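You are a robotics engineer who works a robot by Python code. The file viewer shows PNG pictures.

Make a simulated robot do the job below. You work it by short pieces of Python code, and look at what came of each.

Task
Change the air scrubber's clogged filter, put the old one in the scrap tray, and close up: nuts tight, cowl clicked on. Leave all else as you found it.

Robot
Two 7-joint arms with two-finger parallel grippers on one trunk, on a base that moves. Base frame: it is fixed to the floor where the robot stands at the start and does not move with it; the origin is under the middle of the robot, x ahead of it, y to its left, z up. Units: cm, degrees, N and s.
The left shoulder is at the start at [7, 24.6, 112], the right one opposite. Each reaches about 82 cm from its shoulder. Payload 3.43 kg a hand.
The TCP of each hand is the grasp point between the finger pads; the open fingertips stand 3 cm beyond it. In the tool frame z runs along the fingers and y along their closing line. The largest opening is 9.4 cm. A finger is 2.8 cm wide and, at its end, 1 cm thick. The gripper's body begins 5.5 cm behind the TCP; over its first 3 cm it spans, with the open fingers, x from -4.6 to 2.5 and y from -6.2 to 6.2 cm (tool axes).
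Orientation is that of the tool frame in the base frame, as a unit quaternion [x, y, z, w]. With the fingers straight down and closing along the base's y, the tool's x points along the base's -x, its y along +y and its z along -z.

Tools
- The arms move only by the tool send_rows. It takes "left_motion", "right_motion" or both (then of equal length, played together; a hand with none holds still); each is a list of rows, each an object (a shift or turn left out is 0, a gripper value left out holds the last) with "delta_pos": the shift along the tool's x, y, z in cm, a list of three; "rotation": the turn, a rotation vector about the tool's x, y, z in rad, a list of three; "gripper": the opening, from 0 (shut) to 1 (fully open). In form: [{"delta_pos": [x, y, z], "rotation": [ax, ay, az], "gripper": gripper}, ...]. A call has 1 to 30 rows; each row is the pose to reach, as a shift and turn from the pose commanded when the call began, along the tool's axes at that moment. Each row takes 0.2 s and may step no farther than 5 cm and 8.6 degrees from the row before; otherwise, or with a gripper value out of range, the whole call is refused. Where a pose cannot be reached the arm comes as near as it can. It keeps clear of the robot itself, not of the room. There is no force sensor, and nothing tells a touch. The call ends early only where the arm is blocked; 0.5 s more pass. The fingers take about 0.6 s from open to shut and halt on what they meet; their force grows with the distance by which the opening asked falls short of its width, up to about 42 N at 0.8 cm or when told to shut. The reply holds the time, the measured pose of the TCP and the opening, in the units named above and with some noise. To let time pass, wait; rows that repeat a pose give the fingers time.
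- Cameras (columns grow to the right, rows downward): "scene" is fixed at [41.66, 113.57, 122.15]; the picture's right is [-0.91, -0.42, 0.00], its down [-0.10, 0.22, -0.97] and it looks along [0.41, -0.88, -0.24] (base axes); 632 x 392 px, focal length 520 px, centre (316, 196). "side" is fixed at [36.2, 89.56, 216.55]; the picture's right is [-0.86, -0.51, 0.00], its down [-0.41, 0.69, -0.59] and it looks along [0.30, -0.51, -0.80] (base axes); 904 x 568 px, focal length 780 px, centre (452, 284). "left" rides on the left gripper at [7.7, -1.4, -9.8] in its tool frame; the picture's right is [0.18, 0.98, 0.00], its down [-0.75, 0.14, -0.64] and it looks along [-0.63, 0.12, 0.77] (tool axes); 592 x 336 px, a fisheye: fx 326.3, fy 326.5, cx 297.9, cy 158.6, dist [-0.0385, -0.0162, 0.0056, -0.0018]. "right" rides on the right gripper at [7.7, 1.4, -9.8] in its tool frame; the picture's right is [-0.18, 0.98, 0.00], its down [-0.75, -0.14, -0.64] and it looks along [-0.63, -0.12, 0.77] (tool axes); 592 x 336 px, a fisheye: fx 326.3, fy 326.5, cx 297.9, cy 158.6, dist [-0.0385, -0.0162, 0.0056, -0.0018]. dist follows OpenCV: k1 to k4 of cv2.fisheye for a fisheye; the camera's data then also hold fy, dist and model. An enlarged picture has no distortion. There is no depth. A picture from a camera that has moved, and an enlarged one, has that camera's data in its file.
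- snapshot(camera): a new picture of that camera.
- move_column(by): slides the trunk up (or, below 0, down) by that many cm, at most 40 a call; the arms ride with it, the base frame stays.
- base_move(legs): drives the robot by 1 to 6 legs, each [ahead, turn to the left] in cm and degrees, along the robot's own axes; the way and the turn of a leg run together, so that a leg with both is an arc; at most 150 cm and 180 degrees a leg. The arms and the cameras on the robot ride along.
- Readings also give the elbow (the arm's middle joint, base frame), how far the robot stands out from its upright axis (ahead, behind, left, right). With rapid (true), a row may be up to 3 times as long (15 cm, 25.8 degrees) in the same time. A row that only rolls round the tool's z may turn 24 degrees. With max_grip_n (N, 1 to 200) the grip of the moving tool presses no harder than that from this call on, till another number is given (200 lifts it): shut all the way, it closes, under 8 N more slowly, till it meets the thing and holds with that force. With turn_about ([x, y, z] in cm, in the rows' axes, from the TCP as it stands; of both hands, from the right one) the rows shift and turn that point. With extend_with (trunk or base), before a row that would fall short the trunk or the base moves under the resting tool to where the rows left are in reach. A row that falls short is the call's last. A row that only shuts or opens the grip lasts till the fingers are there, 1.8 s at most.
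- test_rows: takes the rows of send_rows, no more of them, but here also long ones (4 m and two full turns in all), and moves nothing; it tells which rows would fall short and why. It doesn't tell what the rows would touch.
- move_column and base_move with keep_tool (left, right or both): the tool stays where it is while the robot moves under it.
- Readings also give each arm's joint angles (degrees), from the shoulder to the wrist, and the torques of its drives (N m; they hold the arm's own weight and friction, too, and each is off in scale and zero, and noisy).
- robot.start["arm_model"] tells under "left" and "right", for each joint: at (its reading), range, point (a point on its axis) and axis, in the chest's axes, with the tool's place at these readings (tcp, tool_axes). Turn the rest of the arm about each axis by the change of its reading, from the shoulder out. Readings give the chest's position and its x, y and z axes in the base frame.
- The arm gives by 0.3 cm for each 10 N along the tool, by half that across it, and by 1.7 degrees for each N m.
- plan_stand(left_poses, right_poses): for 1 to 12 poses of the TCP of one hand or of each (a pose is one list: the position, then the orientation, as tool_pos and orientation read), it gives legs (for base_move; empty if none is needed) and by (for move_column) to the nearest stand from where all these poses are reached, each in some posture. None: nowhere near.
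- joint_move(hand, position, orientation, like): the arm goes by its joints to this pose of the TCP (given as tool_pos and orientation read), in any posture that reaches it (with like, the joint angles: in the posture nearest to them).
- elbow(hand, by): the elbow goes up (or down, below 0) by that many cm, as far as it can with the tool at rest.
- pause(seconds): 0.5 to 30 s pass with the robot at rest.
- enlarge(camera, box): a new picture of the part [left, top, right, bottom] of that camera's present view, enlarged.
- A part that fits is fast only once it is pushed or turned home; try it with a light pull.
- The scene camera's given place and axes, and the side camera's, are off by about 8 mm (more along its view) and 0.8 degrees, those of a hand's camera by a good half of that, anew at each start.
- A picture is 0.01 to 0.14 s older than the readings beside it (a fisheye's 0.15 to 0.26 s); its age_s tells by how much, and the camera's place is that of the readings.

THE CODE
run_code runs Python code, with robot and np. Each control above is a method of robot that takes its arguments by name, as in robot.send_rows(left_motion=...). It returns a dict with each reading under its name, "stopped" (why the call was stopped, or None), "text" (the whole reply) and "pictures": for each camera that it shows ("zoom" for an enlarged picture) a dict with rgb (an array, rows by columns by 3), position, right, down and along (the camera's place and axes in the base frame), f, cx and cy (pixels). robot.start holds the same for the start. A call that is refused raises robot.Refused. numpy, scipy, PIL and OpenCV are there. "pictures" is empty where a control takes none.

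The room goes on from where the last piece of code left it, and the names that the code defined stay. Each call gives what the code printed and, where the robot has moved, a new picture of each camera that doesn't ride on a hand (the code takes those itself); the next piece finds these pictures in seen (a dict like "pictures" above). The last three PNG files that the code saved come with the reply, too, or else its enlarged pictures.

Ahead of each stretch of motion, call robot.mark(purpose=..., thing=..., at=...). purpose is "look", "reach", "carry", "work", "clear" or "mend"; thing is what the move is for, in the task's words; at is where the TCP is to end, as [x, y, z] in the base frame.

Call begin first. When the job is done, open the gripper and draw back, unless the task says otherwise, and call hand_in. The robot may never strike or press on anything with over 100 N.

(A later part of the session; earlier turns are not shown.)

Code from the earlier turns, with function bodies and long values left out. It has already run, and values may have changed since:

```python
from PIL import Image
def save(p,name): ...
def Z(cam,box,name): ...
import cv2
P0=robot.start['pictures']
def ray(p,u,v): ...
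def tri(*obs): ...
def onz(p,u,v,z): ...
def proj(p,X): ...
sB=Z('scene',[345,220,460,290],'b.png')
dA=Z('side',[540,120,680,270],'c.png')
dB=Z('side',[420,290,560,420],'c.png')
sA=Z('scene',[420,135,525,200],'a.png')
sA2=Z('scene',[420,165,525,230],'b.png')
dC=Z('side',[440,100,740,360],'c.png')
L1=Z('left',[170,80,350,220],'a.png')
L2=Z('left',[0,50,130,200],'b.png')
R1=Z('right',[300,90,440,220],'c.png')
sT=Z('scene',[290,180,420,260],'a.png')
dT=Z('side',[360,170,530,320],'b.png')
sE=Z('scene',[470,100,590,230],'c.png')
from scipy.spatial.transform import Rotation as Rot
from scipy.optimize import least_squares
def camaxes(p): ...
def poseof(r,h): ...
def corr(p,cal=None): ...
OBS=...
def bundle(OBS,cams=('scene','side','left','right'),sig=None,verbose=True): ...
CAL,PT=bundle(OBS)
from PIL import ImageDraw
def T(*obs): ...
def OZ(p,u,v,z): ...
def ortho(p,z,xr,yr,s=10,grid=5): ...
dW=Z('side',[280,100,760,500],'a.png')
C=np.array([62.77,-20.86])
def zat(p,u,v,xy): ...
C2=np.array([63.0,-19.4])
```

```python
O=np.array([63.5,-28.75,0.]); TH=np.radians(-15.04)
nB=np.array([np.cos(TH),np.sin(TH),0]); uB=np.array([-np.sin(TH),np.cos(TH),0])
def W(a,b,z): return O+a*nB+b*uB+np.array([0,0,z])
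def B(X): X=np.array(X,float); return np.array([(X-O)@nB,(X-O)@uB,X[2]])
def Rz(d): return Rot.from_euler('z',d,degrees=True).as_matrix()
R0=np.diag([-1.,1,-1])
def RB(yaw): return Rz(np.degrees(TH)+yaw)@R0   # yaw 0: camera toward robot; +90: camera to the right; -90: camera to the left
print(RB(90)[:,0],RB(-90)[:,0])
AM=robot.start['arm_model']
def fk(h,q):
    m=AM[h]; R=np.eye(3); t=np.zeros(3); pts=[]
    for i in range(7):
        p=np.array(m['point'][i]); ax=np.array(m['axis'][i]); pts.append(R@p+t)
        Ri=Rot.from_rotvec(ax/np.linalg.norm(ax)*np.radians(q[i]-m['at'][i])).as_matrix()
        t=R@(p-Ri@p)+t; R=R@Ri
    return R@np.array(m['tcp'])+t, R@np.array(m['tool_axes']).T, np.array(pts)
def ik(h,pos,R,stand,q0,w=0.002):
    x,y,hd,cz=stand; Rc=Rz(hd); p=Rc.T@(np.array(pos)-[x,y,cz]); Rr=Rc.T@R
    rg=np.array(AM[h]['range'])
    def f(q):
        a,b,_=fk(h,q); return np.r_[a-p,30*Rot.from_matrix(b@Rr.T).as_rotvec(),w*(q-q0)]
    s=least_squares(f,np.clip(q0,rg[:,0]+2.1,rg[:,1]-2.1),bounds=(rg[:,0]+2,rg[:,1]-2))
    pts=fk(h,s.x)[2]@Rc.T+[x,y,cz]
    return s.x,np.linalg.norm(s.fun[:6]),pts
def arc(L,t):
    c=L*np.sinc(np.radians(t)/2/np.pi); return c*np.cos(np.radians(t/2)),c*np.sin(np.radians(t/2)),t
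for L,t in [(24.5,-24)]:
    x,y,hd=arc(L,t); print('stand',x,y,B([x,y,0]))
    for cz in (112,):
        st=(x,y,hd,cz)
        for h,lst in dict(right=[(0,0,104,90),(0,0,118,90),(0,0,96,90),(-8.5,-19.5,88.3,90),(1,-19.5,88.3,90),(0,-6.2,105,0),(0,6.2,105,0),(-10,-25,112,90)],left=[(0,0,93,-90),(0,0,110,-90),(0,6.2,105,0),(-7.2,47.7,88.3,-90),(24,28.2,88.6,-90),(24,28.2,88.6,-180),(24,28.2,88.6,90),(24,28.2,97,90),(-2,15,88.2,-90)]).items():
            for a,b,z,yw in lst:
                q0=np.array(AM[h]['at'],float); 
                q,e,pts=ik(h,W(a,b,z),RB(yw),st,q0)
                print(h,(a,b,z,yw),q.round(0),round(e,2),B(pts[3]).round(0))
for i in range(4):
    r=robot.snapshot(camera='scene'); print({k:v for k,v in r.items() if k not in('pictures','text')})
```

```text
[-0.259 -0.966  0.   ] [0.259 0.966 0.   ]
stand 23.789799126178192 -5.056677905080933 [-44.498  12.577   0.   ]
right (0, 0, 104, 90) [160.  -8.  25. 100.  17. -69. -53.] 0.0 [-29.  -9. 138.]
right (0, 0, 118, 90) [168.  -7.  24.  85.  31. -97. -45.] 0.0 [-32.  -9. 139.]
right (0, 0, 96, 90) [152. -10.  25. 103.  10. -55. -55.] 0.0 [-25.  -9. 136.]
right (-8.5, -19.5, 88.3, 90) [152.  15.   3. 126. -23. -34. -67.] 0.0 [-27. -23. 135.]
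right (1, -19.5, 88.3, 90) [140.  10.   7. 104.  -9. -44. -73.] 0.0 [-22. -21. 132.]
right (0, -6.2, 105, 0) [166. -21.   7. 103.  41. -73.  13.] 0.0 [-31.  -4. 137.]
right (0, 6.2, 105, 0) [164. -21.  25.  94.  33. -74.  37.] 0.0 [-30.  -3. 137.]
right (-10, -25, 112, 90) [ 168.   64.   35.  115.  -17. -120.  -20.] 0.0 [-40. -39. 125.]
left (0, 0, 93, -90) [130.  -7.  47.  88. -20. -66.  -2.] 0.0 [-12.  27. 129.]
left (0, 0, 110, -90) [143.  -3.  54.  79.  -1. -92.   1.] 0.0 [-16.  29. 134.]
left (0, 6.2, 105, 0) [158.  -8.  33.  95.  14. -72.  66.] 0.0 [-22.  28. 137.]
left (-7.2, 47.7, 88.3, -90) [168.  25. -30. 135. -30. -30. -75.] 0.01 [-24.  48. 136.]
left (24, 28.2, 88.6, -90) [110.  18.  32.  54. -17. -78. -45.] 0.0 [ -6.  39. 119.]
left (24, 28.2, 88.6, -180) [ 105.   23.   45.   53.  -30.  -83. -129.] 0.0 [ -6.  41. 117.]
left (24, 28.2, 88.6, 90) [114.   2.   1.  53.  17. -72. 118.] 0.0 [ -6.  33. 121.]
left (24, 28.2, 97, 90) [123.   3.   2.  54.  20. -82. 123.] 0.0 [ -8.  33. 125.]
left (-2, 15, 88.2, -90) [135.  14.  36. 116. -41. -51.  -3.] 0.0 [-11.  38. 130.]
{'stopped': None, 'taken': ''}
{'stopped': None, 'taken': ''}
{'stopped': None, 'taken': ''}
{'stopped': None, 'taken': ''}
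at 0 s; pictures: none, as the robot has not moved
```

```python
HB=np.degrees(TH)
CMD={}; ST={}; LOG=[]
def yawof(R): M=R@R0.T; return np.degrees(np.arctan2(M[1,0],M[0,0]))
def near(a,ref): return ref+((a-ref+180)%360-180)
def upd(r):
    ST.update({k:v for k,v in r.items() if k not in('pictures','text')}); LOG.append(dict(ST))
def sync(h,r=None):
    p,R=poseof(r or ST,h); old=CMD.get(h,{})
    CMD[h]=dict(p=p,R=R,yaw=near(yawof(R)-HB,old.get('yaw',0)),g=old.get('g',1.0))
upd(robot.start); sync('left'); sync('right')
TILT={'left':np.zeros(3),'right':np.zeros(3)}
def cur(h): c=CMD[h]; return np.r_[B(c['p']),c['yaw'],c['g']]
def plan(h,wps,smooth=0.5):
    # wps: (a,b,z,yaw,grip,speed cm/s[,turn deg/s]) in bench axes; None keeps the value
    x=cur(h); K=[x]; t=[0.]
    for w in wps:
        y=np.array([K[-1][i] if w[i] is None else w[i] for i in range(5)],float); v=w[5]; wv=w[6] if len(w)>6 else 38
        dt=max(np.linalg.norm(y[:3]-K[-1][:3])/v,abs(y[3]-K[-1][3])/wv,abs(y[4]-K[-1][4])*0.6,0.02)
        K.append(y); t.append(t[-1]+dt)
    return np.array(K),np.array(t),smooth
def sample(pl,n=None):
    K,t,sm=pl; Tt=t[-1]+sm; n0=int(np.ceil(Tt/0.2-1e-9)); out=[]
    for i in range(1,n0+1):
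        tt=Tt*i/n0; ts=np.linspace(tt-sm,tt,21)
        out.append([np.interp(ts,t,K[:,j]).mean() for j in range(5)])
    while n and len(out)<n: out.append(out[-1])
    return np.array(out)
def torows(h,S):
    c=CMD[h]; rows=[]; E=Rot.from_matrix(c['R']@RB(c['yaw']).T).as_rotvec(); n=len(S)
    for i,s in enumerate(S):
        k=min(1,(i+1)/min(n,5)); R=Rot.from_rotvec(E*(1-k)+TILT[h]*k).as_matrix()@RB(s[3]); p=W(*s[:3])
        rows.append(dict(delta_pos=[float(v) for v in c['R'].T@(p-c['p'])],rotation=[float(v) for v in Rot.from_matrix(c['R'].T@R).as_rotvec()],gripper=float(np.clip(s[4],0,1))))
    return rows,dict(p=p,R=R,yaw=S[-1][3],g=S[-1][4])
def err(h):
    p,R=poseof(ST,h); c=CMD[h]; e=Rot.from_matrix(R@c['R'].T).as_rotvec()
    return B(p)-B(c['p']),np.degrees([e@nB,e@uB,e[2]])
def meas(h):
    p,R=poseof(ST,h); e=Rot.from_matrix(R@RB(near(yawof(R)-HB,0)).T).as_rotvec()
    return np.r_[B(p),near(yawof(R)-HB,CMD[h]['yaw']),np.degrees([e@nB,e@uB])]
def rep(h):
    e,a=err(h); print(h,'t',ST['time_s'],'at',meas(h).round(2),'err',e.round(2),a.round(2),'w',ST[h+'_width'],'q',np.round(ST[h+'_joint angles']).astype(int).tolist())
def go(test=False,smooth=0.5,quiet=False,hold=0,**kw):
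    extra={k:kw.pop(k) for k in list(kw) if k not in('left','right')}
    pls={h:plan(h,w,smooth) for h,w in kw.items()}; n=max(len(sample(p)) for p in pls.values())+hold
    Ss={h:sample(p,n) for h,p in pls.items()}
    nc=int(np.ceil(n/30)); cuts=np.linspace(0,n,nc+1).round().astype(int)
    if test:
        saved={h:dict(CMD[h]) for h in Ss}; st=max(1,int(np.ceil(n/30)))
        r=robot.test_rows(**{h+'_motion':torows(h,S[::-1][::st][::-1])[0] for h,S in Ss.items()}); print(n,'rows;',r['text']); return r
    for i in range(nc):
        rr={h:torows(h,S[cuts[i]:cuts[i+1]]) for h,S in Ss.items()}
        r=robot.send_rows(**{h+'_motion':v[0] for h,v in rr.items()},**extra); upd(r)
        for h in rr: CMD[h]=rr[h][1]
        if r['stopped']:
            print('STOPPED',r['stopped'],r['text']); 
            for h in rr: rep(h)
            raise RuntimeError('stopped')
    if not quiet:
        for h in Ss: rep(h)
    return r
def mark(purpose,thing,abz): robot.mark(purpose=purpose,thing=thing,at=[round(float(v),1) for v in W(*abz[:3])])
sx,sy,sh=arc(24.5,-24)
def predrive(a,b,z,yaw):
    p=Rz(-sh)@(W(a,b,z)-[sx,sy,0]); return (*B(p),yaw-sh)
pr=predrive(0,0,113,90); pl=predrive(0,48,110,-90); print(pr,pl,W(*pr[:3]),W(*pl[:3]))
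go(test=True,right=[(*pr,0.85,18)],left=[(*pl,1,18)])
```

```text
(np.float64(-23.01852431807443), np.float64(17.89656210587304), np.float64(113.00000000000003), 114) (np.float64(-42.54188318571285), np.float64(61.74674407271789), np.float64(110.00000000000003), -66) [ 45.914  -5.493 113.   ] [ 38.438  41.921 110.   ]
16 rows; right hand would fall short: row 6, 7, 8, 9, 10, 11, 12, 13, 14, 15, 16 (row 6: the arm would meet the robot's body; short by 1.7 cm and 5.0 degrees; the last pose is in reach with the trunk moved by -5.0 cm; with extend_with the robot looks for a place from which the rows are in reach)
at 0 s; pictures: scene, side
```

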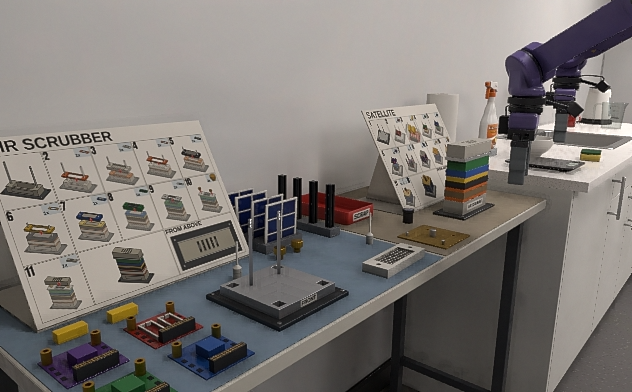

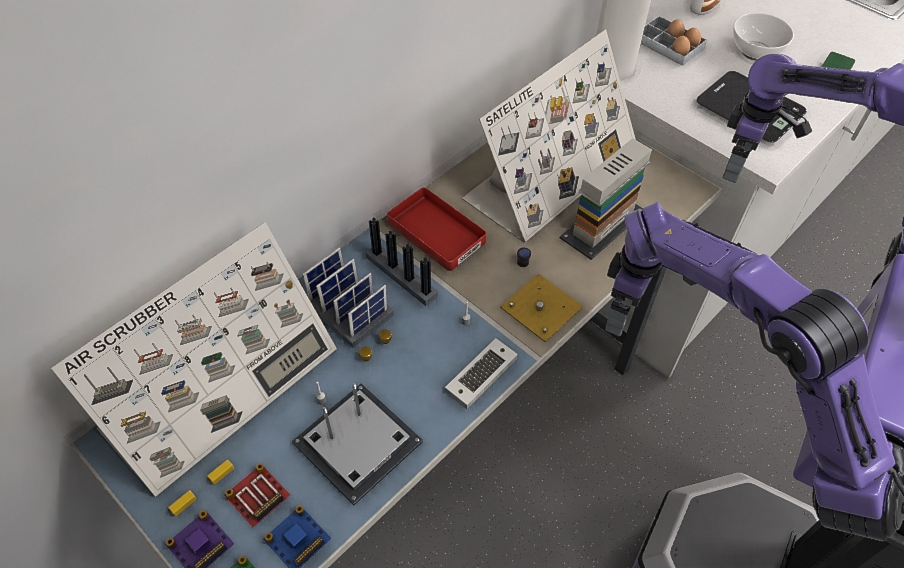

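```python
def tst(h,wps):
    print(h,[tuple(np.round(np.r_[W(*w[:3]),w[3]+HB],0)) for w in wps],end=' -> '); go(test=True,**{h:wps})
def rf(x,y,z,yaw): return (*B([x,y,z]),yaw-HB)
for tgt in [(45.9,-5.5,113,99),(45.9,-5.5,113,0),(42.5,-40.5,107.5,99),(45.9,-15,113,99),(50,-5.5,113,99),(50,-10,113,99),(45.9,-5.5,107,99),(45.9,-25,113,99),(45.9,-5.5,113,-81)]:
    tst('right',[(*rf(*tgt),0.85,18)])
tst('left',[(*pl,1,18)])
```

```text
right [(np.float64(46.0), np.float64(-6.0), np.float64(113.0), np.float64(99.0))] -> 16 rows; right hand would fall short: row 6, 7, 8, 9, 10, 11, 12, 13, 14, 15, 16 (row 6: the arm would meet the robot's body; short by 1.7 cm and 5.0 degrees; the last pose is in reach with the trunk moved by -5.0 cm; with extend_with the robot looks for a place from which the rows are in reach)
right [(np.float64(46.0), np.float64(-6.0), np.float64(113.0), np.float64(0.0))] -> 13 rows; right hand would fall short: row 5, 6, 7, 8, 9, 10, 11, 12, 13 (row 5: the arm would meet the robot's body; short by 1.7 cm and 0.0 degrees; the last pose is in reach with the trunk moved by 5.0 cm; with extend_with the robot looks for a place from which the rows are in reach)
right [(np.float64(42.0), np.float64(-40.0), np.float64(108.0), np.float64(99.0))] -> 16 rows; every row is in reach
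right [(np.float64(46.0), np.float64(-15.0), np.float64(113.0), np.float64(99.0))] -> 16 rows; right hand would fall short: row 8, 9, 10, 11, 12, 13, 14, 15, 16 (row 8: the arm would meet the robot's body; short by 1.7 cm and 6.0 degrees; another posture of the arm reaches the last pose; with extend_with the robot looks for a place from which the rows are in reach)
right [(np.float64(50.0), np.float64(-6.0), np.float64(113.0), np.float64(99.0))] -> 16 rows; right hand would fall short: row 8, 9, 10, 11, 12, 13, 14, 15, 16 (row 8: the arm would meet the robot's body; short by 0.9 cm and 2.0 degrees; the last pose is in reach with the trunk moved by 5.0 cm; with extend_with the robot looks for a place from which the rows are in reach)
right [(np.float64(50.0), np.float64(-10.0), np.float64(113.0), np.float64(99.0))] -> 16 rows; every row is in reach
right [(np.float64(46.0), np.float64(-6.0), np.float64(107.0), np.float64(99.0))] -> 16 rows; right hand would fall short: row 7, 8, 9, 10, 11, 12, 13, 14, 15, 16 (row 7: the arm would meet the robot's body; short by 2.2 cm and 6.0 degrees; another posture of the arm reaches the last pose; with extend_with the robot looks for a place from which the rows are in reach)
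right [(np.float64(46.0), np.float64(-25.0), np.float64(113.0), np.float64(99.0))] -> 16 rows; right hand would fall short: row 13, 14, 15, 16 (row 13: the arm would meet the robot's body; short by 0.9 cm and 5.0 degrees; another posture of the arm reaches the last pose; with extend_with the robot looks for a place from which the rows are in reach)
right [(np.float64(46.0), np.float64(-6.0), np.float64(113.0), np.float64(-81.0))] -> 14 rows; right hand would fall short: row 5, 6, 7, 8, 9, 10, 11, 12, 13, 14 (row 5: the arm would meet the robot's body; short by 0.7 cm and 1.0 degrees; the last pose is in reach with the trunk moved by -10.0 cm; with extend_with the robot looks for a place from which the rows are in reach)
left [(np.float64(38.0), np.float64(42.0), np.float64(110.0), np.float64(-81.0))] -> 14 rows; every row is in reach
at 0 s; pictures: scene, side
```

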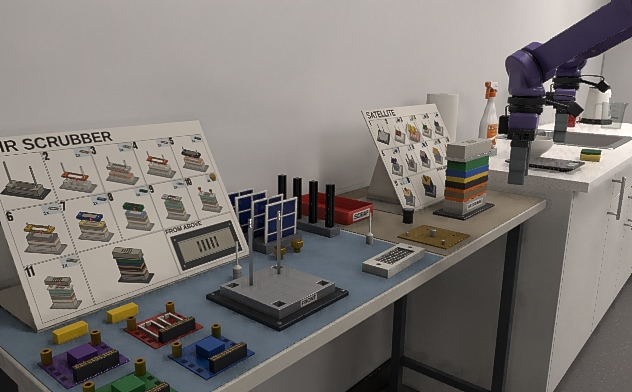

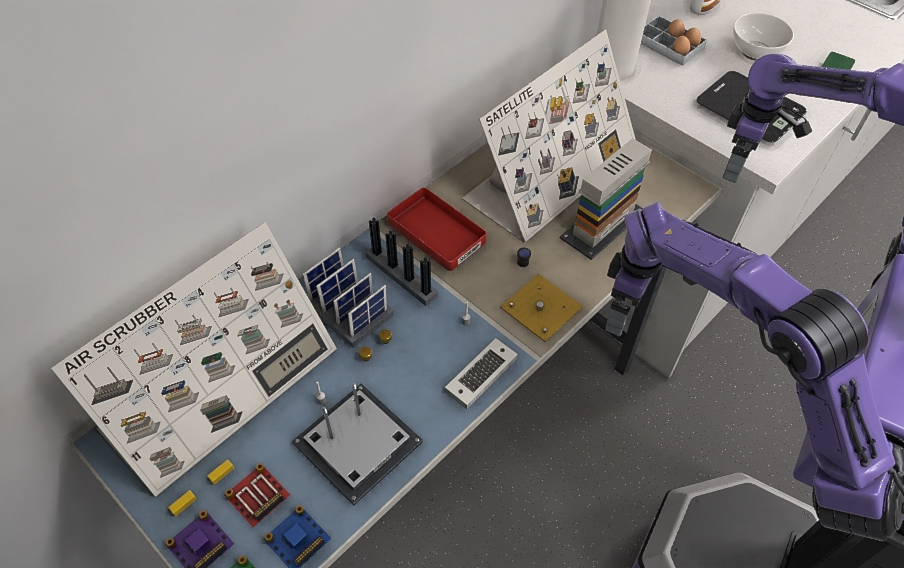

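```python
mark('reach','cowl',pr)
r=robot.elbow(hand='right',by=-8); upd(r); print(r['text']); rep('right'); rep('left')
go(test=True,right=[(*pr,0.85,18)],left=[(*pl,1,18)])
```

```text
time_s: 1.1
left_tool_pos: [48.83, 2.99, 104.11]
left_orientation: [0.001, 1.0, 0.0, 0.001]
left_width: 9.39
left_joint angles: [151.2, -5.5, 30.8, 90.2, 9.2, -73.7, 55.5]
left_joint torques: [13.13, 6.24, 1.9, -6.69, 0.13, -0.07, 0.11]
left_elbow: [22.7, 20.35, 135.84]
right_tool_pos: [42.55, -40.48, 107.53]
right_orientation: [-0.001, 1.0, 0.0, -0.001]
right_width: 9.39
right_joint angles: [156.4, -18.0, -41.5, 108.4, 53.9, -79.9, -26.1]
right_joint torques: [11.09, -0.93, -4.52, -5.41, -0.05, -0.07, 0.06]
right_elbow: [20.23, -17.8, 136.69]
right hand out of reach, approached as far as the arm can: row 1
trunk travel left (down, up): [-70.0, 14.0]
robot x, y, heading: [-0.08, 0.0, -0.1]
stands out: [54.8, 27.2, 30.9, 46.7]
chest position: [0.05, 0.04, 111.81]
chest axes: [[1.0, 0.0, -0.0005], [0.0, 1.0, -0.0002], [0.0005, 0.0002, 1.0]]
right t 1.1 at [-17.19 -16.76 107.53  15.15  -0.03   0.11] err [ 0.03  0.04 -0.03] [0.   0.   0.11] w 9.39 q [156, -18, -42, 108, 54, -80, -26]
left t 1.1 at [-22.4   26.85 104.11  14.93   0.03  -0.11] err [ 0.06  0.01 -0.07] [ 0.11  0.03 -0.11] w 9.39 q [151, -6, 31, 90, 9, -74, 56]
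16 rows; right hand would fall short: row 6, 7, 8, 9, 10, 11, 12, 13, 14, 15, 16 (row 6: the arm would meet the robot's body; short by 1.7 cm and 5.0 degrees; the last pose is in reach with the trunk moved by -5.0 cm; with extend_with the robot looks for a place from which the rows are in reach)
at 1 s; pictures: scene, side
```

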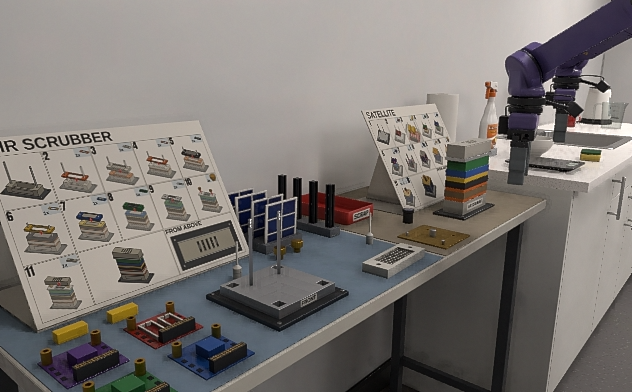

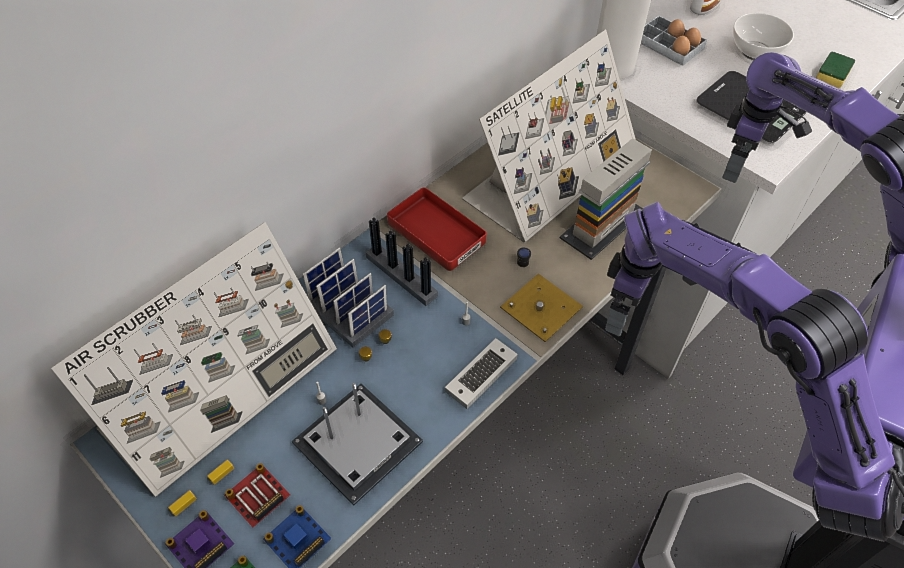

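```python
def iksw(h,pos,R,stand,sw,q0):
    x,y,hd,cz=stand; Rc=Rz(hd); p=Rc.T@(np.array(pos)-[x,y,cz]); Rr=Rc.T@R; sg=1 if h=='left' else -1
    def swv(pts):
        s=pts[1]; d=pts[5]-s; d/=np.linalg.norm(d); up=np.array([0,0,1.])-d*d[2]; up/=np.linalg.norm(up); lf=np.cross(up,d); e=pts[3]-s
        return np.degrees(np.arctan2(sg*e@lf,e@up))
    def f(q):
        a,b,pts=fk(h,q); return np.r_[a-p,30*Rot.from_matrix(b@Rr.T).as_rotvec(),0.3*(swv(pts)-sw),1e-4*(q-q0)]
    s=least_squares(f,q0); pts=fk(h,s.x)[2]@Rc.T+[x,y,cz]
    return s.x,np.linalg.norm(s.fun[:6]),pts
st=(sx,sy,sh,111.8)
for sw in (30,45,60):
  print('swivel',sw)
  for h,lst in dict(right=[(0,0,113,90),(0,0,96,90),(-8.5,-19.5,88.3,90),(-8.5,-19.5,108,90),(0,-6.2,105,0),(0,6.2,105,0)],left=[(0,48,110,-90),(0,0,93,-90),(0,0,110,-90),(-7.2,47.7,88.3,-90),(24,28.2,88.6,-180),(-2,15,88.2,-90)]).items():
    q0=np.array([150,25,40,95,-20,-80,-30.]) 
    if h=='left': q0=np.array([150,25,40,95,-20,-80,0.]) 
    for a,b,z,yw in lst:
        q,e,pts=iksw(h,W(a,b,z),RB(yw),st,sw,q0); print(' ',h,(a,b,z,yw),q.round(0),round(e,2),B(pts[3]).round(0))
```

```text
swivel 30
  right (0, 0, 113, 90) [153.  12.  46.  92.   0. -93. -25.] 0.0 [-27. -19. 136.]
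  right (0, 0, 96, 90) [140.   9.  40. 103. -21. -64. -29.] 0.0 [-22. -19. 133.]
  right (-8.5, -19.5, 88.3, 90) [150.  29.   9. 126. -42. -44. -48.] 0.0 [-29. -29. 133.]
  right (-8.5, -19.5, 108, 90) [178.  27.  11. 119.  -7. -79. -53.] 0.0 [-40. -26. 138.]
  right (0, -6.2, 105, 0) [152.  17.  35. 103. -10. -77.  55.] 0.0 [-27. -22. 136.]
  right (0, 6.2, 105, 0) [144.   5.  49.  93.  -9. -80.  69.] 0.0 [-23. -16. 134.]
  left (0, 48, 110, -90) [188.  26. -17. 112.  -4. -84. -61.] 0.0 [-32.  49. 138.]
  left (0, 0, 93, -90) [130.  -7.  46.  88. -19. -66.  -2.] 0.0 [-12.  27. 129.]
  left (0, 0, 110, -90) [143.  -2.  54.  79.  -1. -93.   2.] 0.0 [-16.  29. 134.]
  left (-7.2, 47.7, 88.3, -90) [177.  37. -30. 135. -48. -41. -55.] 0.0 [-27.  54. 134.]
  left (24, 28.2, 88.6, -180) [ 111.   15.   26.   54.  -12.  -76. -138.] 0.0 [ -6.  38. 120.]
  left (-2, 15, 88.2, -90) [137.  11.  34. 116. -37. -48.  -7.] 0.0 [-12.  36. 131.]
swivel 45
  right (0, 0, 113, 90) [ 144.   19.   58.   92.   -9. -100.  -13.] 0.0 [-25. -23. 134.]
  right (0, 0, 96, 90) [131.  18.  50. 103. -32. -73. -17.] 0.0 [-20. -23. 129.]
  right (-8.5, -19.5, 88.3, 90) [147.  43.  16. 126. -53. -57. -35.] 0.0 [-30. -34. 128.]
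  right (-8.5, -19.5, 108, 90) [174.  40.  19. 119. -16. -88. -39.] 0.0 [-39. -31. 134.]
  right (0, -6.2, 105, 0) [143.  26.  47. 103. -20. -86.  67.] 0.0 [-26. -26. 132.]
  right (0, 6.2, 105, 0) [135.  11.  60.  93. -19. -88.  80.] 0.0 [-21. -19. 131.]
  left (0, 48, 110, -90) [192.  38. -12. 112. -13. -92. -48.] 0.0 [-33.  54. 134.]
  left (0, 0, 93, -90) [122.  -0.  56.  88. -32. -74.   8.] 0.0 [ -9.  29. 126.]
  left (0, 0, 110, -90) [134.   3.  65.  79. -12. -99.  12.] 0.0 [-12.  31. 131.]
  left (-7.2, 47.7, 88.3, -90) [187.  50. -34. 135. -58. -55. -43.] 0.0 [-30.  59. 129.]
  left (24, 28.2, 88.6, -180) [ 107.   21.   41.   54.  -26.  -82. -131.] 0.0 [ -6.  40. 118.]
  left (-2, 15, 88.2, -90) [128.  21.  43. 116. -49. -60.   5.] 0.0 [-10.  41. 127.]
swivel 60
  right (0, 0, 113, 90) [ 133.   24.   72.   92.  -16. -110.   -2.] 0.0 [-22. -25. 130.]
  right (0, 0, 96, 90) [120.  25.  62. 103. -41. -85.  -6.] 0.0 [-19. -26. 124.]
  right (-8.5, -19.5, 88.3, 90) [139.  56.  28. 126. -59. -72. -26.] 0.0 [-32. -38. 123.]
  right (-8.5, -19.5, 108, 90) [ 165.   53.   32.  119.  -22. -100.  -26.] 0.0 [-38. -36. 129.]
  right (0, -6.2, 105, 0) [132.  34.  61. 103. -28. -97.  78.] 0.0 [-24. -30. 128.]
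  right (0, 6.2, 105, 0) [124.  16.  72.  93. -27. -99.  91.] 0.0 [-18. -22. 127.]
  left (0, 48, 110, -90) [ 195.   51.   -7.  112.  -19. -103.  -35.] 0.0 [-32.  59. 130.]
  left (0, 0, 93, -90) [112.   5.  67.  88. -42. -85.  17.] 0.0 [ -7.  31. 122.]
  left (0, 0, 110, -90) [ 124.    6.   77.   79.  -20. -109.   22.] 0.0 [-10.  32. 128.]
  left (-7.2, 47.7, 88.3, -90) [204.  61. -44. 135. -63. -70. -35.] 0.0 [-33.  62. 124.]
  left (24, 28.2, 88.6, -180) [ 101.   26.   56.   54.  -38.  -88. -124.] 0.0 [ -6.  42. 116.]
  left (-2, 15, 88.2, -90) [117.  30.  55. 116. -56. -73.  14.] 0.0 [ -8.  44. 122.]
at 1 s; pictures: none, as the robot has not moved
```

```python
def q124(h,pos,st,sw):
    x,y,hd,cz=st; sg=1 if h=='left' else -1
    w=Rz(-hd)@(np.array(pos)-[x,y,cz])+[0,0,19.0]-[7,24.6*sg,0]; w[1]*=sg
    D=np.linalg.norm(w); l1,l2=29.1,33.6
    if D>l1+l2: return 0,0,-(D-l1-l2)*10
    al=np.arccos((l1**2+D*D-l2**2)/(2*l1*D)); d=w/D; up=np.array([0,0,1.])-d*d[2]; up/=np.linalg.norm(up); lf=np.cross(up,d)
    e=d*np.cos(al)+np.sin(al)*(up*np.cos(np.radians(sw))+lf*np.sin(np.radians(sw)))
    return np.degrees(np.arctan2(e[0],-e[2]))%360,np.degrees(np.arcsin(e[1])),180-np.degrees(np.arccos((l1**2+l2**2-D*D)/(2*l1*l2)))
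KP=dict(right=[(0,0,115),(0,0,96),(-8.5,-19.5,88.3),(-8.5,-19.5,110),(0,6.2,105),(-3,-20,112)],left=[(-3,46,104),(0,0,93),(0,0,110),(-7.2,47.7,88.3),(-7.2,47.7,96),(23,28.2,88.6),(-2,15,88.2)])
print(q124('right',W(0,0,113),st,30),q124('left',W(24,28.2,88.6),st,30))
res=[]
for L in np.arange(18,30,1.):
  for t in (-10,-14,-18,-22,-26,-30):
    for cz in (112,116,120,124):
        s_=(*arc(L,t),cz); m=99
        for h,l in KP.items():
            for p in l:
                m=min(m,max(min(168-a,b+12,(c-20),(140-c)*1.5) for a,b,c in [q124(h,W(*p),s_,sw) for sw in (15,30,45)]))
        res.append((round(m,1),L,t,cz,B([s_[0],s_[1],0]).round(1)))
res.sort(key=lambda r:-r[0]); [print(r) for r in res[:12]];
```

```text
(np.float64(148.9344915549235), np.float64(7.775382202027319), np.float64(80.83014010760233)) (np.float64(106.15794965543395), np.float64(12.690106099680381), np.float64(42.80296477876624))
(np.float64(5.5), np.float64(22.0), -26, 124, array([-47. ,  12.1,   0. ]))
(np.float64(5.5), np.float64(23.0), -26, 124, array([-46. ,  12.1,   0. ]))
(np.float64(4.1), np.float64(24.0), -26, 124, array([-45. ,  12.1,   0. ]))
(np.float64(2.9), np.float64(21.0), -30, 124, array([-48. ,  11.3,   0. ]))
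(np.float64(2.7), np.float64(21.0), -26, 120, array([-48.,  12.,   0.]))
(np.float64(2.6), np.float64(25.0), -26, 124, array([-44. ,  12.2,   0. ]))
(np.float64(2.4), np.float64(22.0), -30, 124, array([-47. ,  11.3,   0. ]))
(np.float64(1.9), np.float64(20.0), -30, 124, array([-49. ,  11.3,   0. ]))
(np.float64(1.4), np.float64(19.0), -30, 120, array([-50. ,  11.3,   0. ]))
(np.float64(1.2), np.float64(26.0), -26, 124, array([-43. ,  12.2,   0. ]))
(np.float64(1.1), np.float64(22.0), -26, 120, array([-47. ,  12.1,   0. ]))
(np.float64(0.9), np.float64(23.0), -30, 124, array([-46. ,  11.3,   0. ]))
at 1 s; pictures: none, as the robot has not moved
```

```python
r=robot.move_column(by=10); upd(r); print(r['stopped'],ST['chest position'])
for h in CMD: CMD[h]['p']=CMD[h]['p']+[0,0,10]
rep('left');rep('right')
sx,sy,sh=arc(23.5,-26)
pl=predrive(-3,47,105,-90)
r=go(test=True,left=[(*pl,1,20)])
if 'every row' in r['text']:
    robot.mark(purpose='reach',thing='new filter (waiting clear of the scrubber)',at=[round(float(v),1) for v in W(*pl[:3])])
    go(left=[(*pl,1,20)])
    mark('reach','cowl',(0,0,113))
    r=robot.base_move(legs=[[23.5,-26]]); upd(r); print(r['text'])
    sync('left');sync('right'); rep('left');rep('right')
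```

```text
None [0.06, 0.01, 121.88]
left t 2.9 at [-22.42  26.86 114.1   14.93   0.03  -0.11] err [ 0.05  0.02 -0.08] [ 0.11  0.03 -0.11] w 9.39 q [151, -5, 31, 90, 9, -74, 56]
right t 2.9 at [-17.1  -16.82 117.43  15.04  -0.03   0.11] err [ 0.12 -0.02 -0.13] [0. 0. 0.] w 9.39 q [156, -18, -41, 108, 54, -80, -26]
14 rows; every row is in reach
left t 6.5 at [-45.95  61.25 105.01 -64.09   0.16  -0.2 ] err [-0.07 -0.02  0.01] [ 0.16 -0.2  -0.09] w 9.39 q [150, 111, 42, 128, -45, -140, -2]
time_s: 9.7
left_tool_pos: [72.52, 17.93, 104.93]
left_orientation: [0.792, 0.61, 0.002, 0.001]
left_width: 9.39
left_joint angles: [150.3, 110.7, 41.7, 127.4, -45.1, -139.5, -1.7]
left_joint torques: [4.95, -9.02, 7.46, 1.64, -0.03, 0.01, 0.06]
left_elbow: [49.37, 39.96, 113.71]
right_tool_pos: [43.2, -60.03, 117.5]
right_orientation: [0.223, 0.975, 0.001, 0.001]
right_width: 9.39
right_joint angles: [159.5, -14.3, -37.7, 108.4, 47.6, -77.3, -22.9]
right_joint torques: [11.19, -1.35, -3.36, -5.06, -0.09, 0.1, 0.08]
right_elbow: [31.44, -30.68, 147.95]
trunk travel left (down, up): [-80.1, 3.9]
robot x, y, heading: [22.1, -5.23, -25.8]
stands out: [47.8, 27.2, 59.7, 46.7]
chest position: [22.44, -4.96, 122.02]
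chest axes: [[0.901, -0.4339, 0.0008], [0.4339, 0.901, -0.0005], [-0.0005, 0.0008, 1.0]]
left t 9.7 at [ -3.4   47.42 104.93 -89.75   0.11  -0.23] err [0. 0. 0.] [0. 0. 0.] w 9.39 q [150, 111, 42, 127, -45, -140, -2]
right t 9.7 at [-11.49 -35.48 117.5  -10.73   0.12  -0.11] err [0. 0. 0.] [0. 0. 0.] w 9.39 q [160, -14, -38, 108, 48, -77, -23]
at 10 s; pictures: scene, side
```

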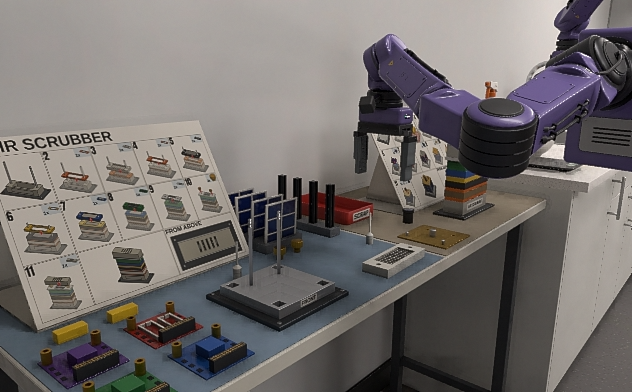

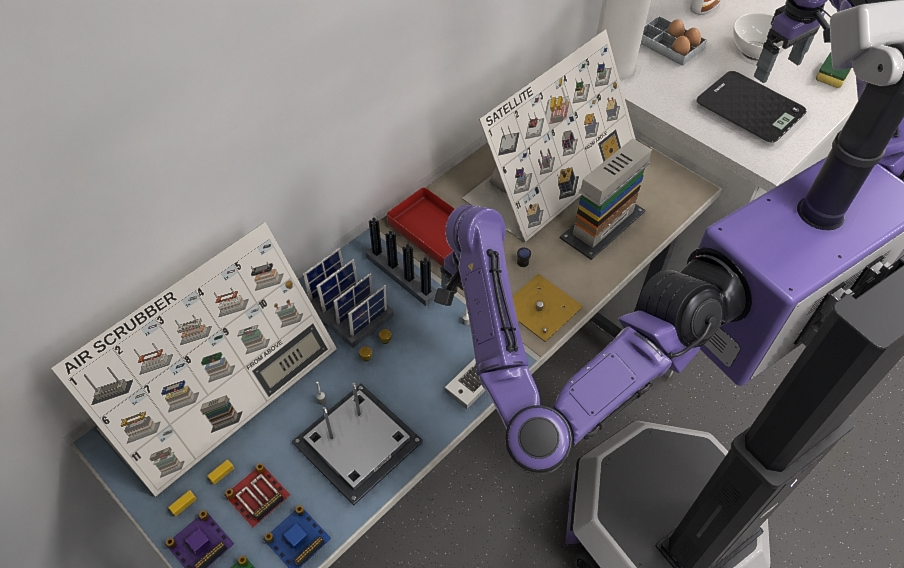

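```python
def stand():
    c=ST['chest position']; ax=np.array(ST['chest axes']); return (c[0],c[1],np.degrees(np.arctan2(ax[0][1],ax[0][0])),c[2])
def HZ(h,box=None,name=None):
    r=robot.enlarge(camera=h,box=box) if box else robot.snapshot(camera=h)
    p=r['pictures']['zoom' if box else h]; p['cam']=h
    if h in('left','right'): p['Rt']=poseof(ST,h)[1]; p['tcp']=poseof(ST,h)[0]
    if name: save(p,name)
    return p
print(stand())
q,e,pts=iksw('right',W(0,0,112),RB(90),stand(),40,np.array([150,25,40,95,-20,-80,-30.])); print(q,e,B(pts[3]))
mark('reach','cowl',(0,0,112))
r=robot.joint_move(hand='right',position=[float(v) for v in W(0,0,112)],orientation=[float(v) for v in Rot.from_matrix(RB(90)).as_quat()],like=[float(v) for v in q]); upd(r); print(r['stopped'])
CMD['right']=dict(p=W(0,0,112),R=RB(90),yaw=90,g=1.0); rep('right'); rep('left'); print(stand())
Rs=HZ('right',None,'a.png'); Ls=HZ('left',None,'b.png')
```

```text
(22.44, -4.96, np.float64(-25.714351191777787), 122.02)
[136.905  13.     50.342  95.837 -20.219 -80.003 -21.653] 5.800174598457836e-07 [-23.675 -21.267 141.714]
stopped (right hand): the arm was blocked; the commanded pose is now the measured one
right t 12.1 at [ -2.74  -4.99 108.    75.19  -3.51   9.65] err [-2.74 -4.99 -4.  ] [ -4.74   9.14 -15.2 ] w 9.39 q [144, 6, 32, 100, -4, -75, -25]
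left t 12.1 at [ -3.35  48.72 104.48 -89.59  -0.71  -0.18] err [ 0.05  1.3  -0.45] [-0.83  0.05  0.16] w 9.39 q [150, 111, 42, 127, -45, -140, -2]
(22.96, -3.95, np.float64(-25.709188980508134), 121.95)
at 12 s; pictures: scene, side, a.png, b.png
```

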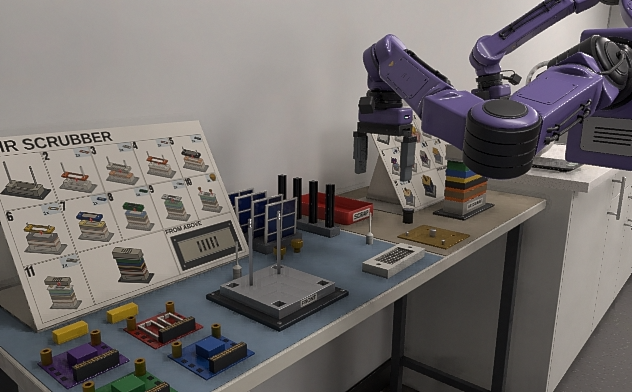

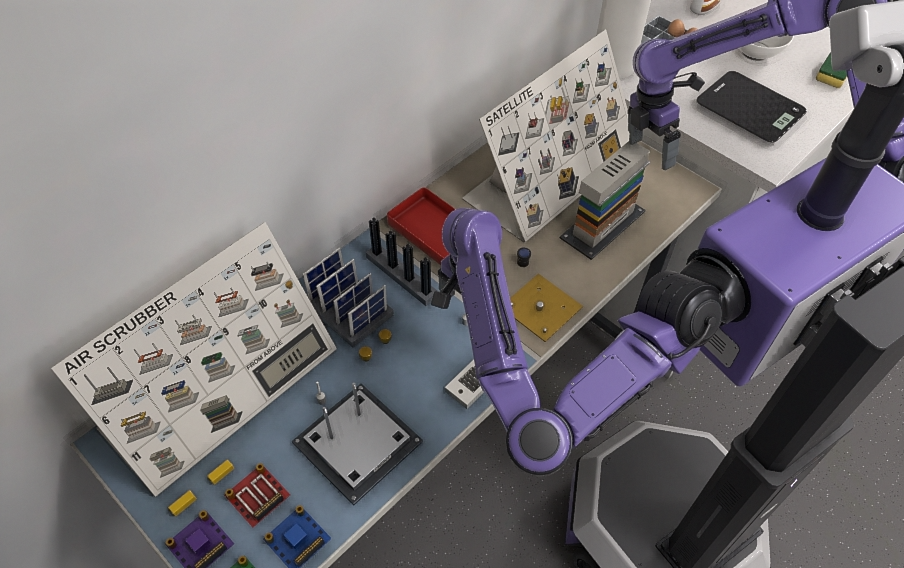

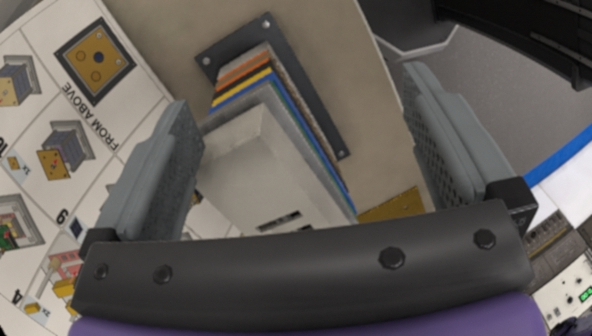

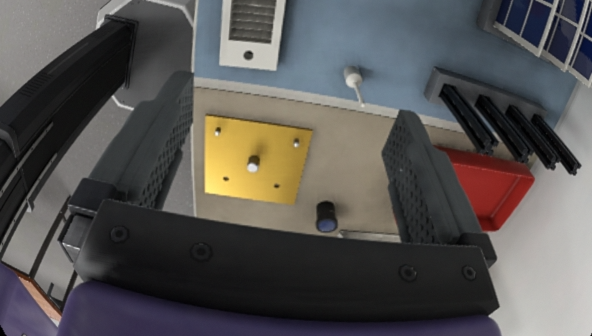

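```python
print(r['text'])
r=robot.pause(seconds=0.5); upd(r); print(r['text']); rep('right'); rep('left')
dA2=HZ('side',[540,120,680,270],'a.png'); HZ('side',[590,30,760,190],'b.png'); Rs=HZ('right',None,'c.png')
```

```text
time_s: 12.1
left_tool_pos: [72.91, 19.17, 104.48]
left_orientation: [0.791, 0.611, -0.004, 0.005]
left_width: 9.39
left_joint angles: [150.1, 111.2, 42.0, 127.0, -45.0, -140.0, -2.1]
left_joint torques: [5.33, -10.34, 7.15, 2.51, 0.21, 0.13, 0.05]
left_elbow: [49.49, 40.05, 113.37]
right_tool_pos: [59.56, -32.86, 108.0]
right_orientation: [-0.496, 0.864, 0.038, -0.081]
right_width: 9.39
right_joint angles: [144.5, 6.3, 31.7, 100.4, -4.3, -75.3, -24.7]
right_joint torques: [14.02, 5.47, 1.57, -4.93, -0.14, -0.34, 0.19]
right_elbow: [34.57, -40.05, 144.07]
trunk travel left (down, up): [-80.0, 4.0]
robot x, y, heading: [22.09, -5.23, -25.8]
stands out: [54.3, 27.2, 60.7, 31.1]
chest position: [22.96, -3.95, 121.95]
chest axes: [[0.901, -0.4338, 0.0017], [0.4338, 0.901, -0.0112], [0.0034, 0.0108, 0.9999]]
stopped (right hand): the arm was blocked; the commanded pose is now the measured one
time_s: 12.6
left_tool_pos: [72.32, 16.38, 105.33]
left_orientation: [0.794, 0.608, 0.006, -0.002]
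left_width: 9.39
left_joint angles: [150.6, 109.8, 41.1, 127.3, -45.2, -138.7, -1.6]
left_joint torques: [5.18, -9.04, 7.79, 0.54, -0.14, -0.12, 0.11]
left_elbow: [49.93, 39.78, 114.06]
right_tool_pos: [58.22, -35.46, 107.77]
right_orientation: [-0.497, 0.864, 0.047, -0.065]
right_width: 9.39
right_joint angles: [144.9, 8.2, 31.0, 101.6, -5.3, -74.2, -26.1]
right_joint torques: [12.53, 0.75, 5.58, -3.67, 0.41, 0.24, -0.05]
right_elbow: [33.57, -40.89, 144.01]
trunk travel left (down, up): [-80.0, 4.0]
robot x, y, heading: [22.1, -5.23, -26.1]
stands out: [54.4, 27.2, 58.8, 34.9]
chest position: [22.12, -5.86, 122.0]
chest axes: [[0.899, -0.438, 0.0007], [0.438, 0.8989, 0.0088], [-0.0045, -0.0076, 1.0]]
right t 12.6 at [ -3.36  -7.85 107.77  75.13  -1.47   9.08] err [-3.36 -7.85 -4.23] [ -2.64   8.84 -15.11] w 9.39 q [145, 8, 31, 102, -5, -74, -26]
left t 12.6 at [ -3.19  45.87 105.33 -90.07   0.68  -0.24] err [ 0.21 -1.55  0.4 ] [ 0.57 -0.   -0.32] w 9.39 q [151, 110, 41, 127, -45, -139, -2]
at 13 s; pictures: scene, side, a.png, b.png, c.png
```

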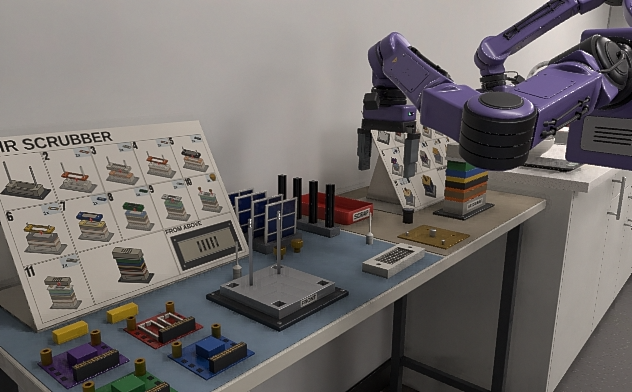

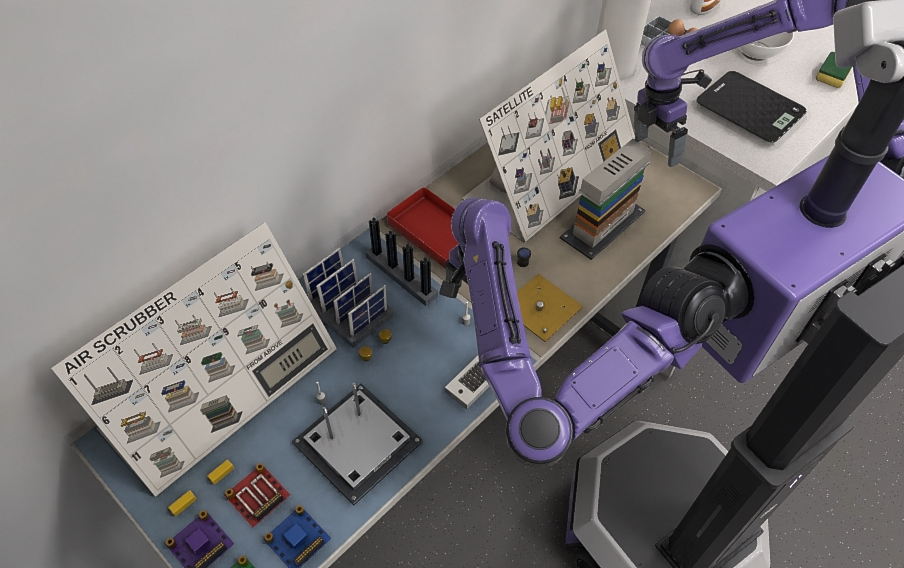

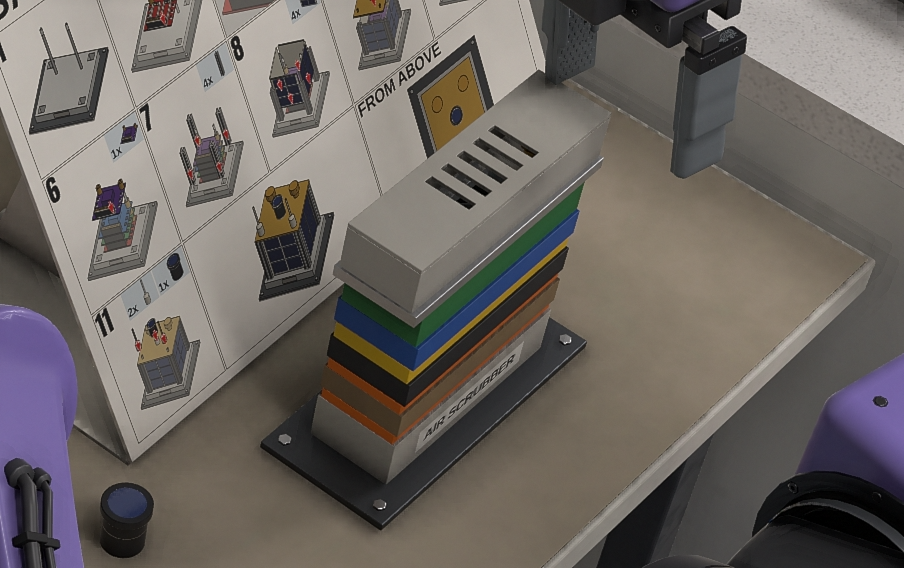

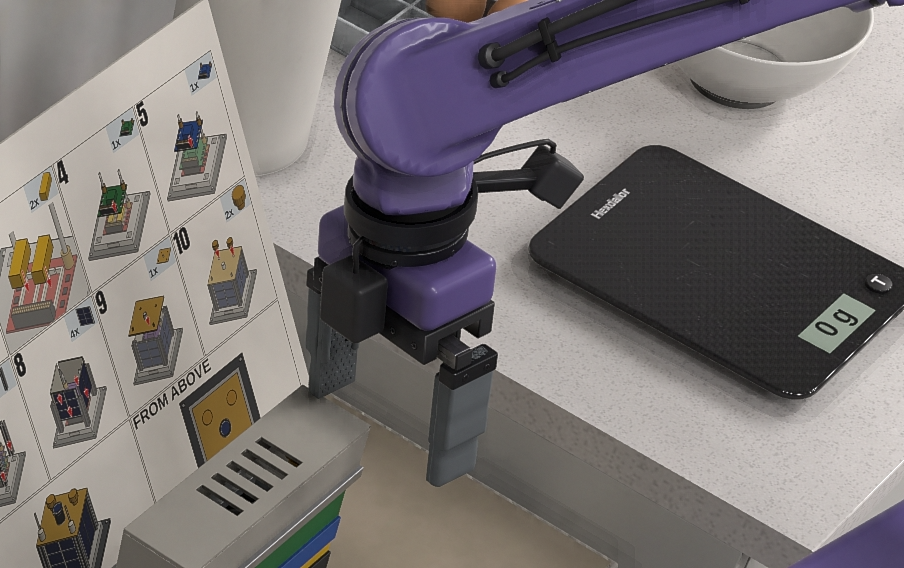

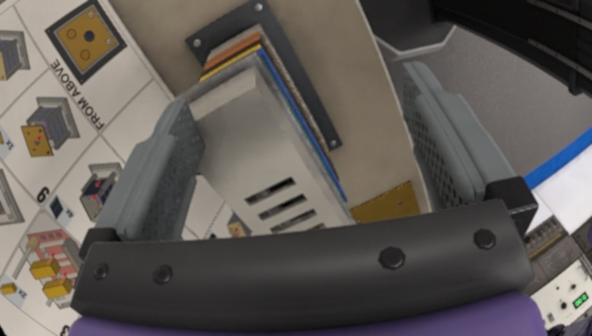

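```python
for i in range(2):
    r=robot.pause(seconds=1.5); upd(r); print(ST['chest position'],ST['robot x, y, heading']); rep('right'); rep('left')
sync('right')
go(test=True,right=[(None,None,111,None,None,6),(0,-1,112,90,0.85,8)])
```

```text
[22.61, -4.94, 121.99] [22.1, -5.23, -26.0]
right t 14.1 at [ -2.97  -6.73 107.82  75.1   -2.12   9.57] err [-2.97 -6.73 -4.18] [ -3.35   9.24 -15.2 ] w 9.39 q [145, 8, 31, 101, -5, -75, -26]
left t 14.1 at [ -2.99  47.12 104.94 -89.91   0.18  -0.14] err [ 0.41 -0.3   0.01] [ 0.07  0.09 -0.16] w 9.39 q [150, 110, 42, 127, -45, -139, -2]
[22.58, -4.98, 121.99] [22.1, -5.23, -26.0]
right t 15.6 at [ -2.99  -6.77 107.82  75.1   -2.12   9.57] err [-2.99 -6.77 -4.18] [ -3.35   9.24 -15.2 ] w 9.39 q [145, 8, 31, 101, -5, -75, -26]
left t 15.6 at [ -3.    47.07 104.96 -89.91   0.18  -0.14] err [ 0.4  -0.35  0.03] [ 0.07  0.09 -0.16] w 9.39 q [150, 110, 42, 127, -45, -139, -2]
10 rows; every row is in reach
at 16 s; pictures: scene, side
```

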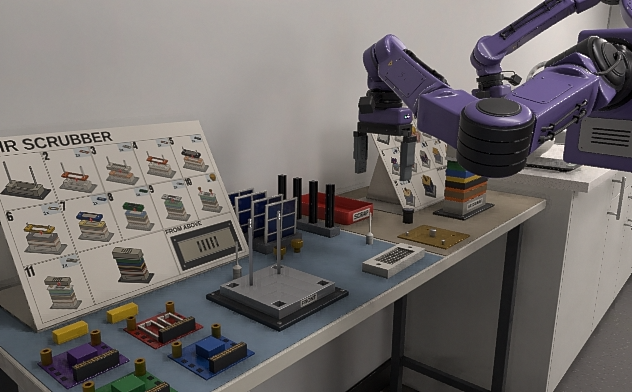

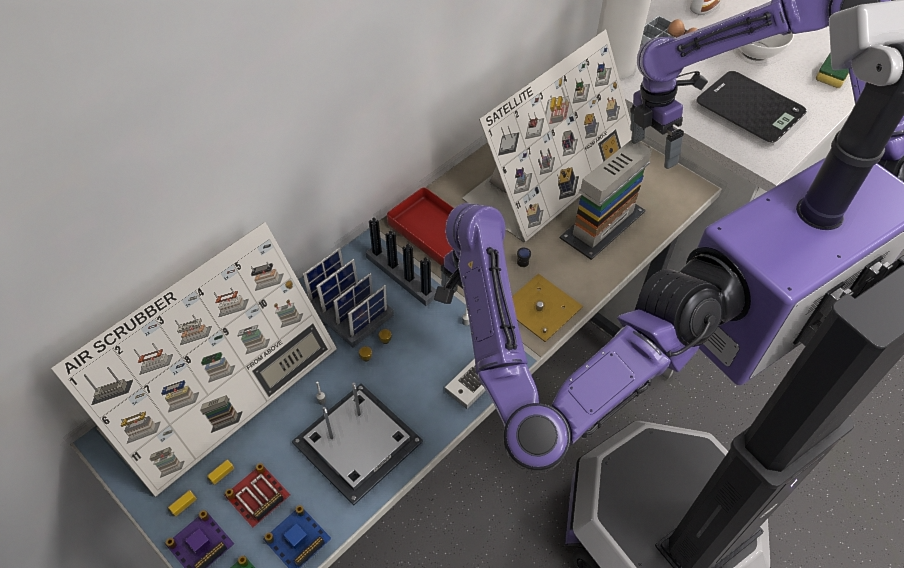

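```python
sync('left')
Ra=HZ('right',[170,0,370,200]); 
mark('mend','cowl',(0,0,110))
go(right=[(None,None,110.5,None,None,5),(0,0,110,90,0.85,7)],smooth=0.8)
print(ST['chest position'])
r=robot.pause(seconds=0.5); upd(r); rep('right')
Rs=HZ('right',None,'a.png'); Rb=HZ('right',[190,0,420,230],'b.png'); save(Ra,'c.png')
```

```text
right t 18.6 at [ -0.    -0.07 110.05  90.5   -0.07  -0.09] err [-0.   -0.07  0.05] [-0.07 -0.09  0.5 ] w 8.08 q [144, 4, 40, 97, -10, -69, -34]
[22.59, -4.98, 121.99]
right t 19.1 at [  0.01  -0.05 110.04  90.5   -0.07  -0.09] err [ 0.01 -0.05  0.04] [-0.07 -0.09  0.5 ] w 8.08 q [144, 4, 40, 97, -10, -69, -34]
at 19 s; pictures: scene, side, a.png, b.png, c.png
```

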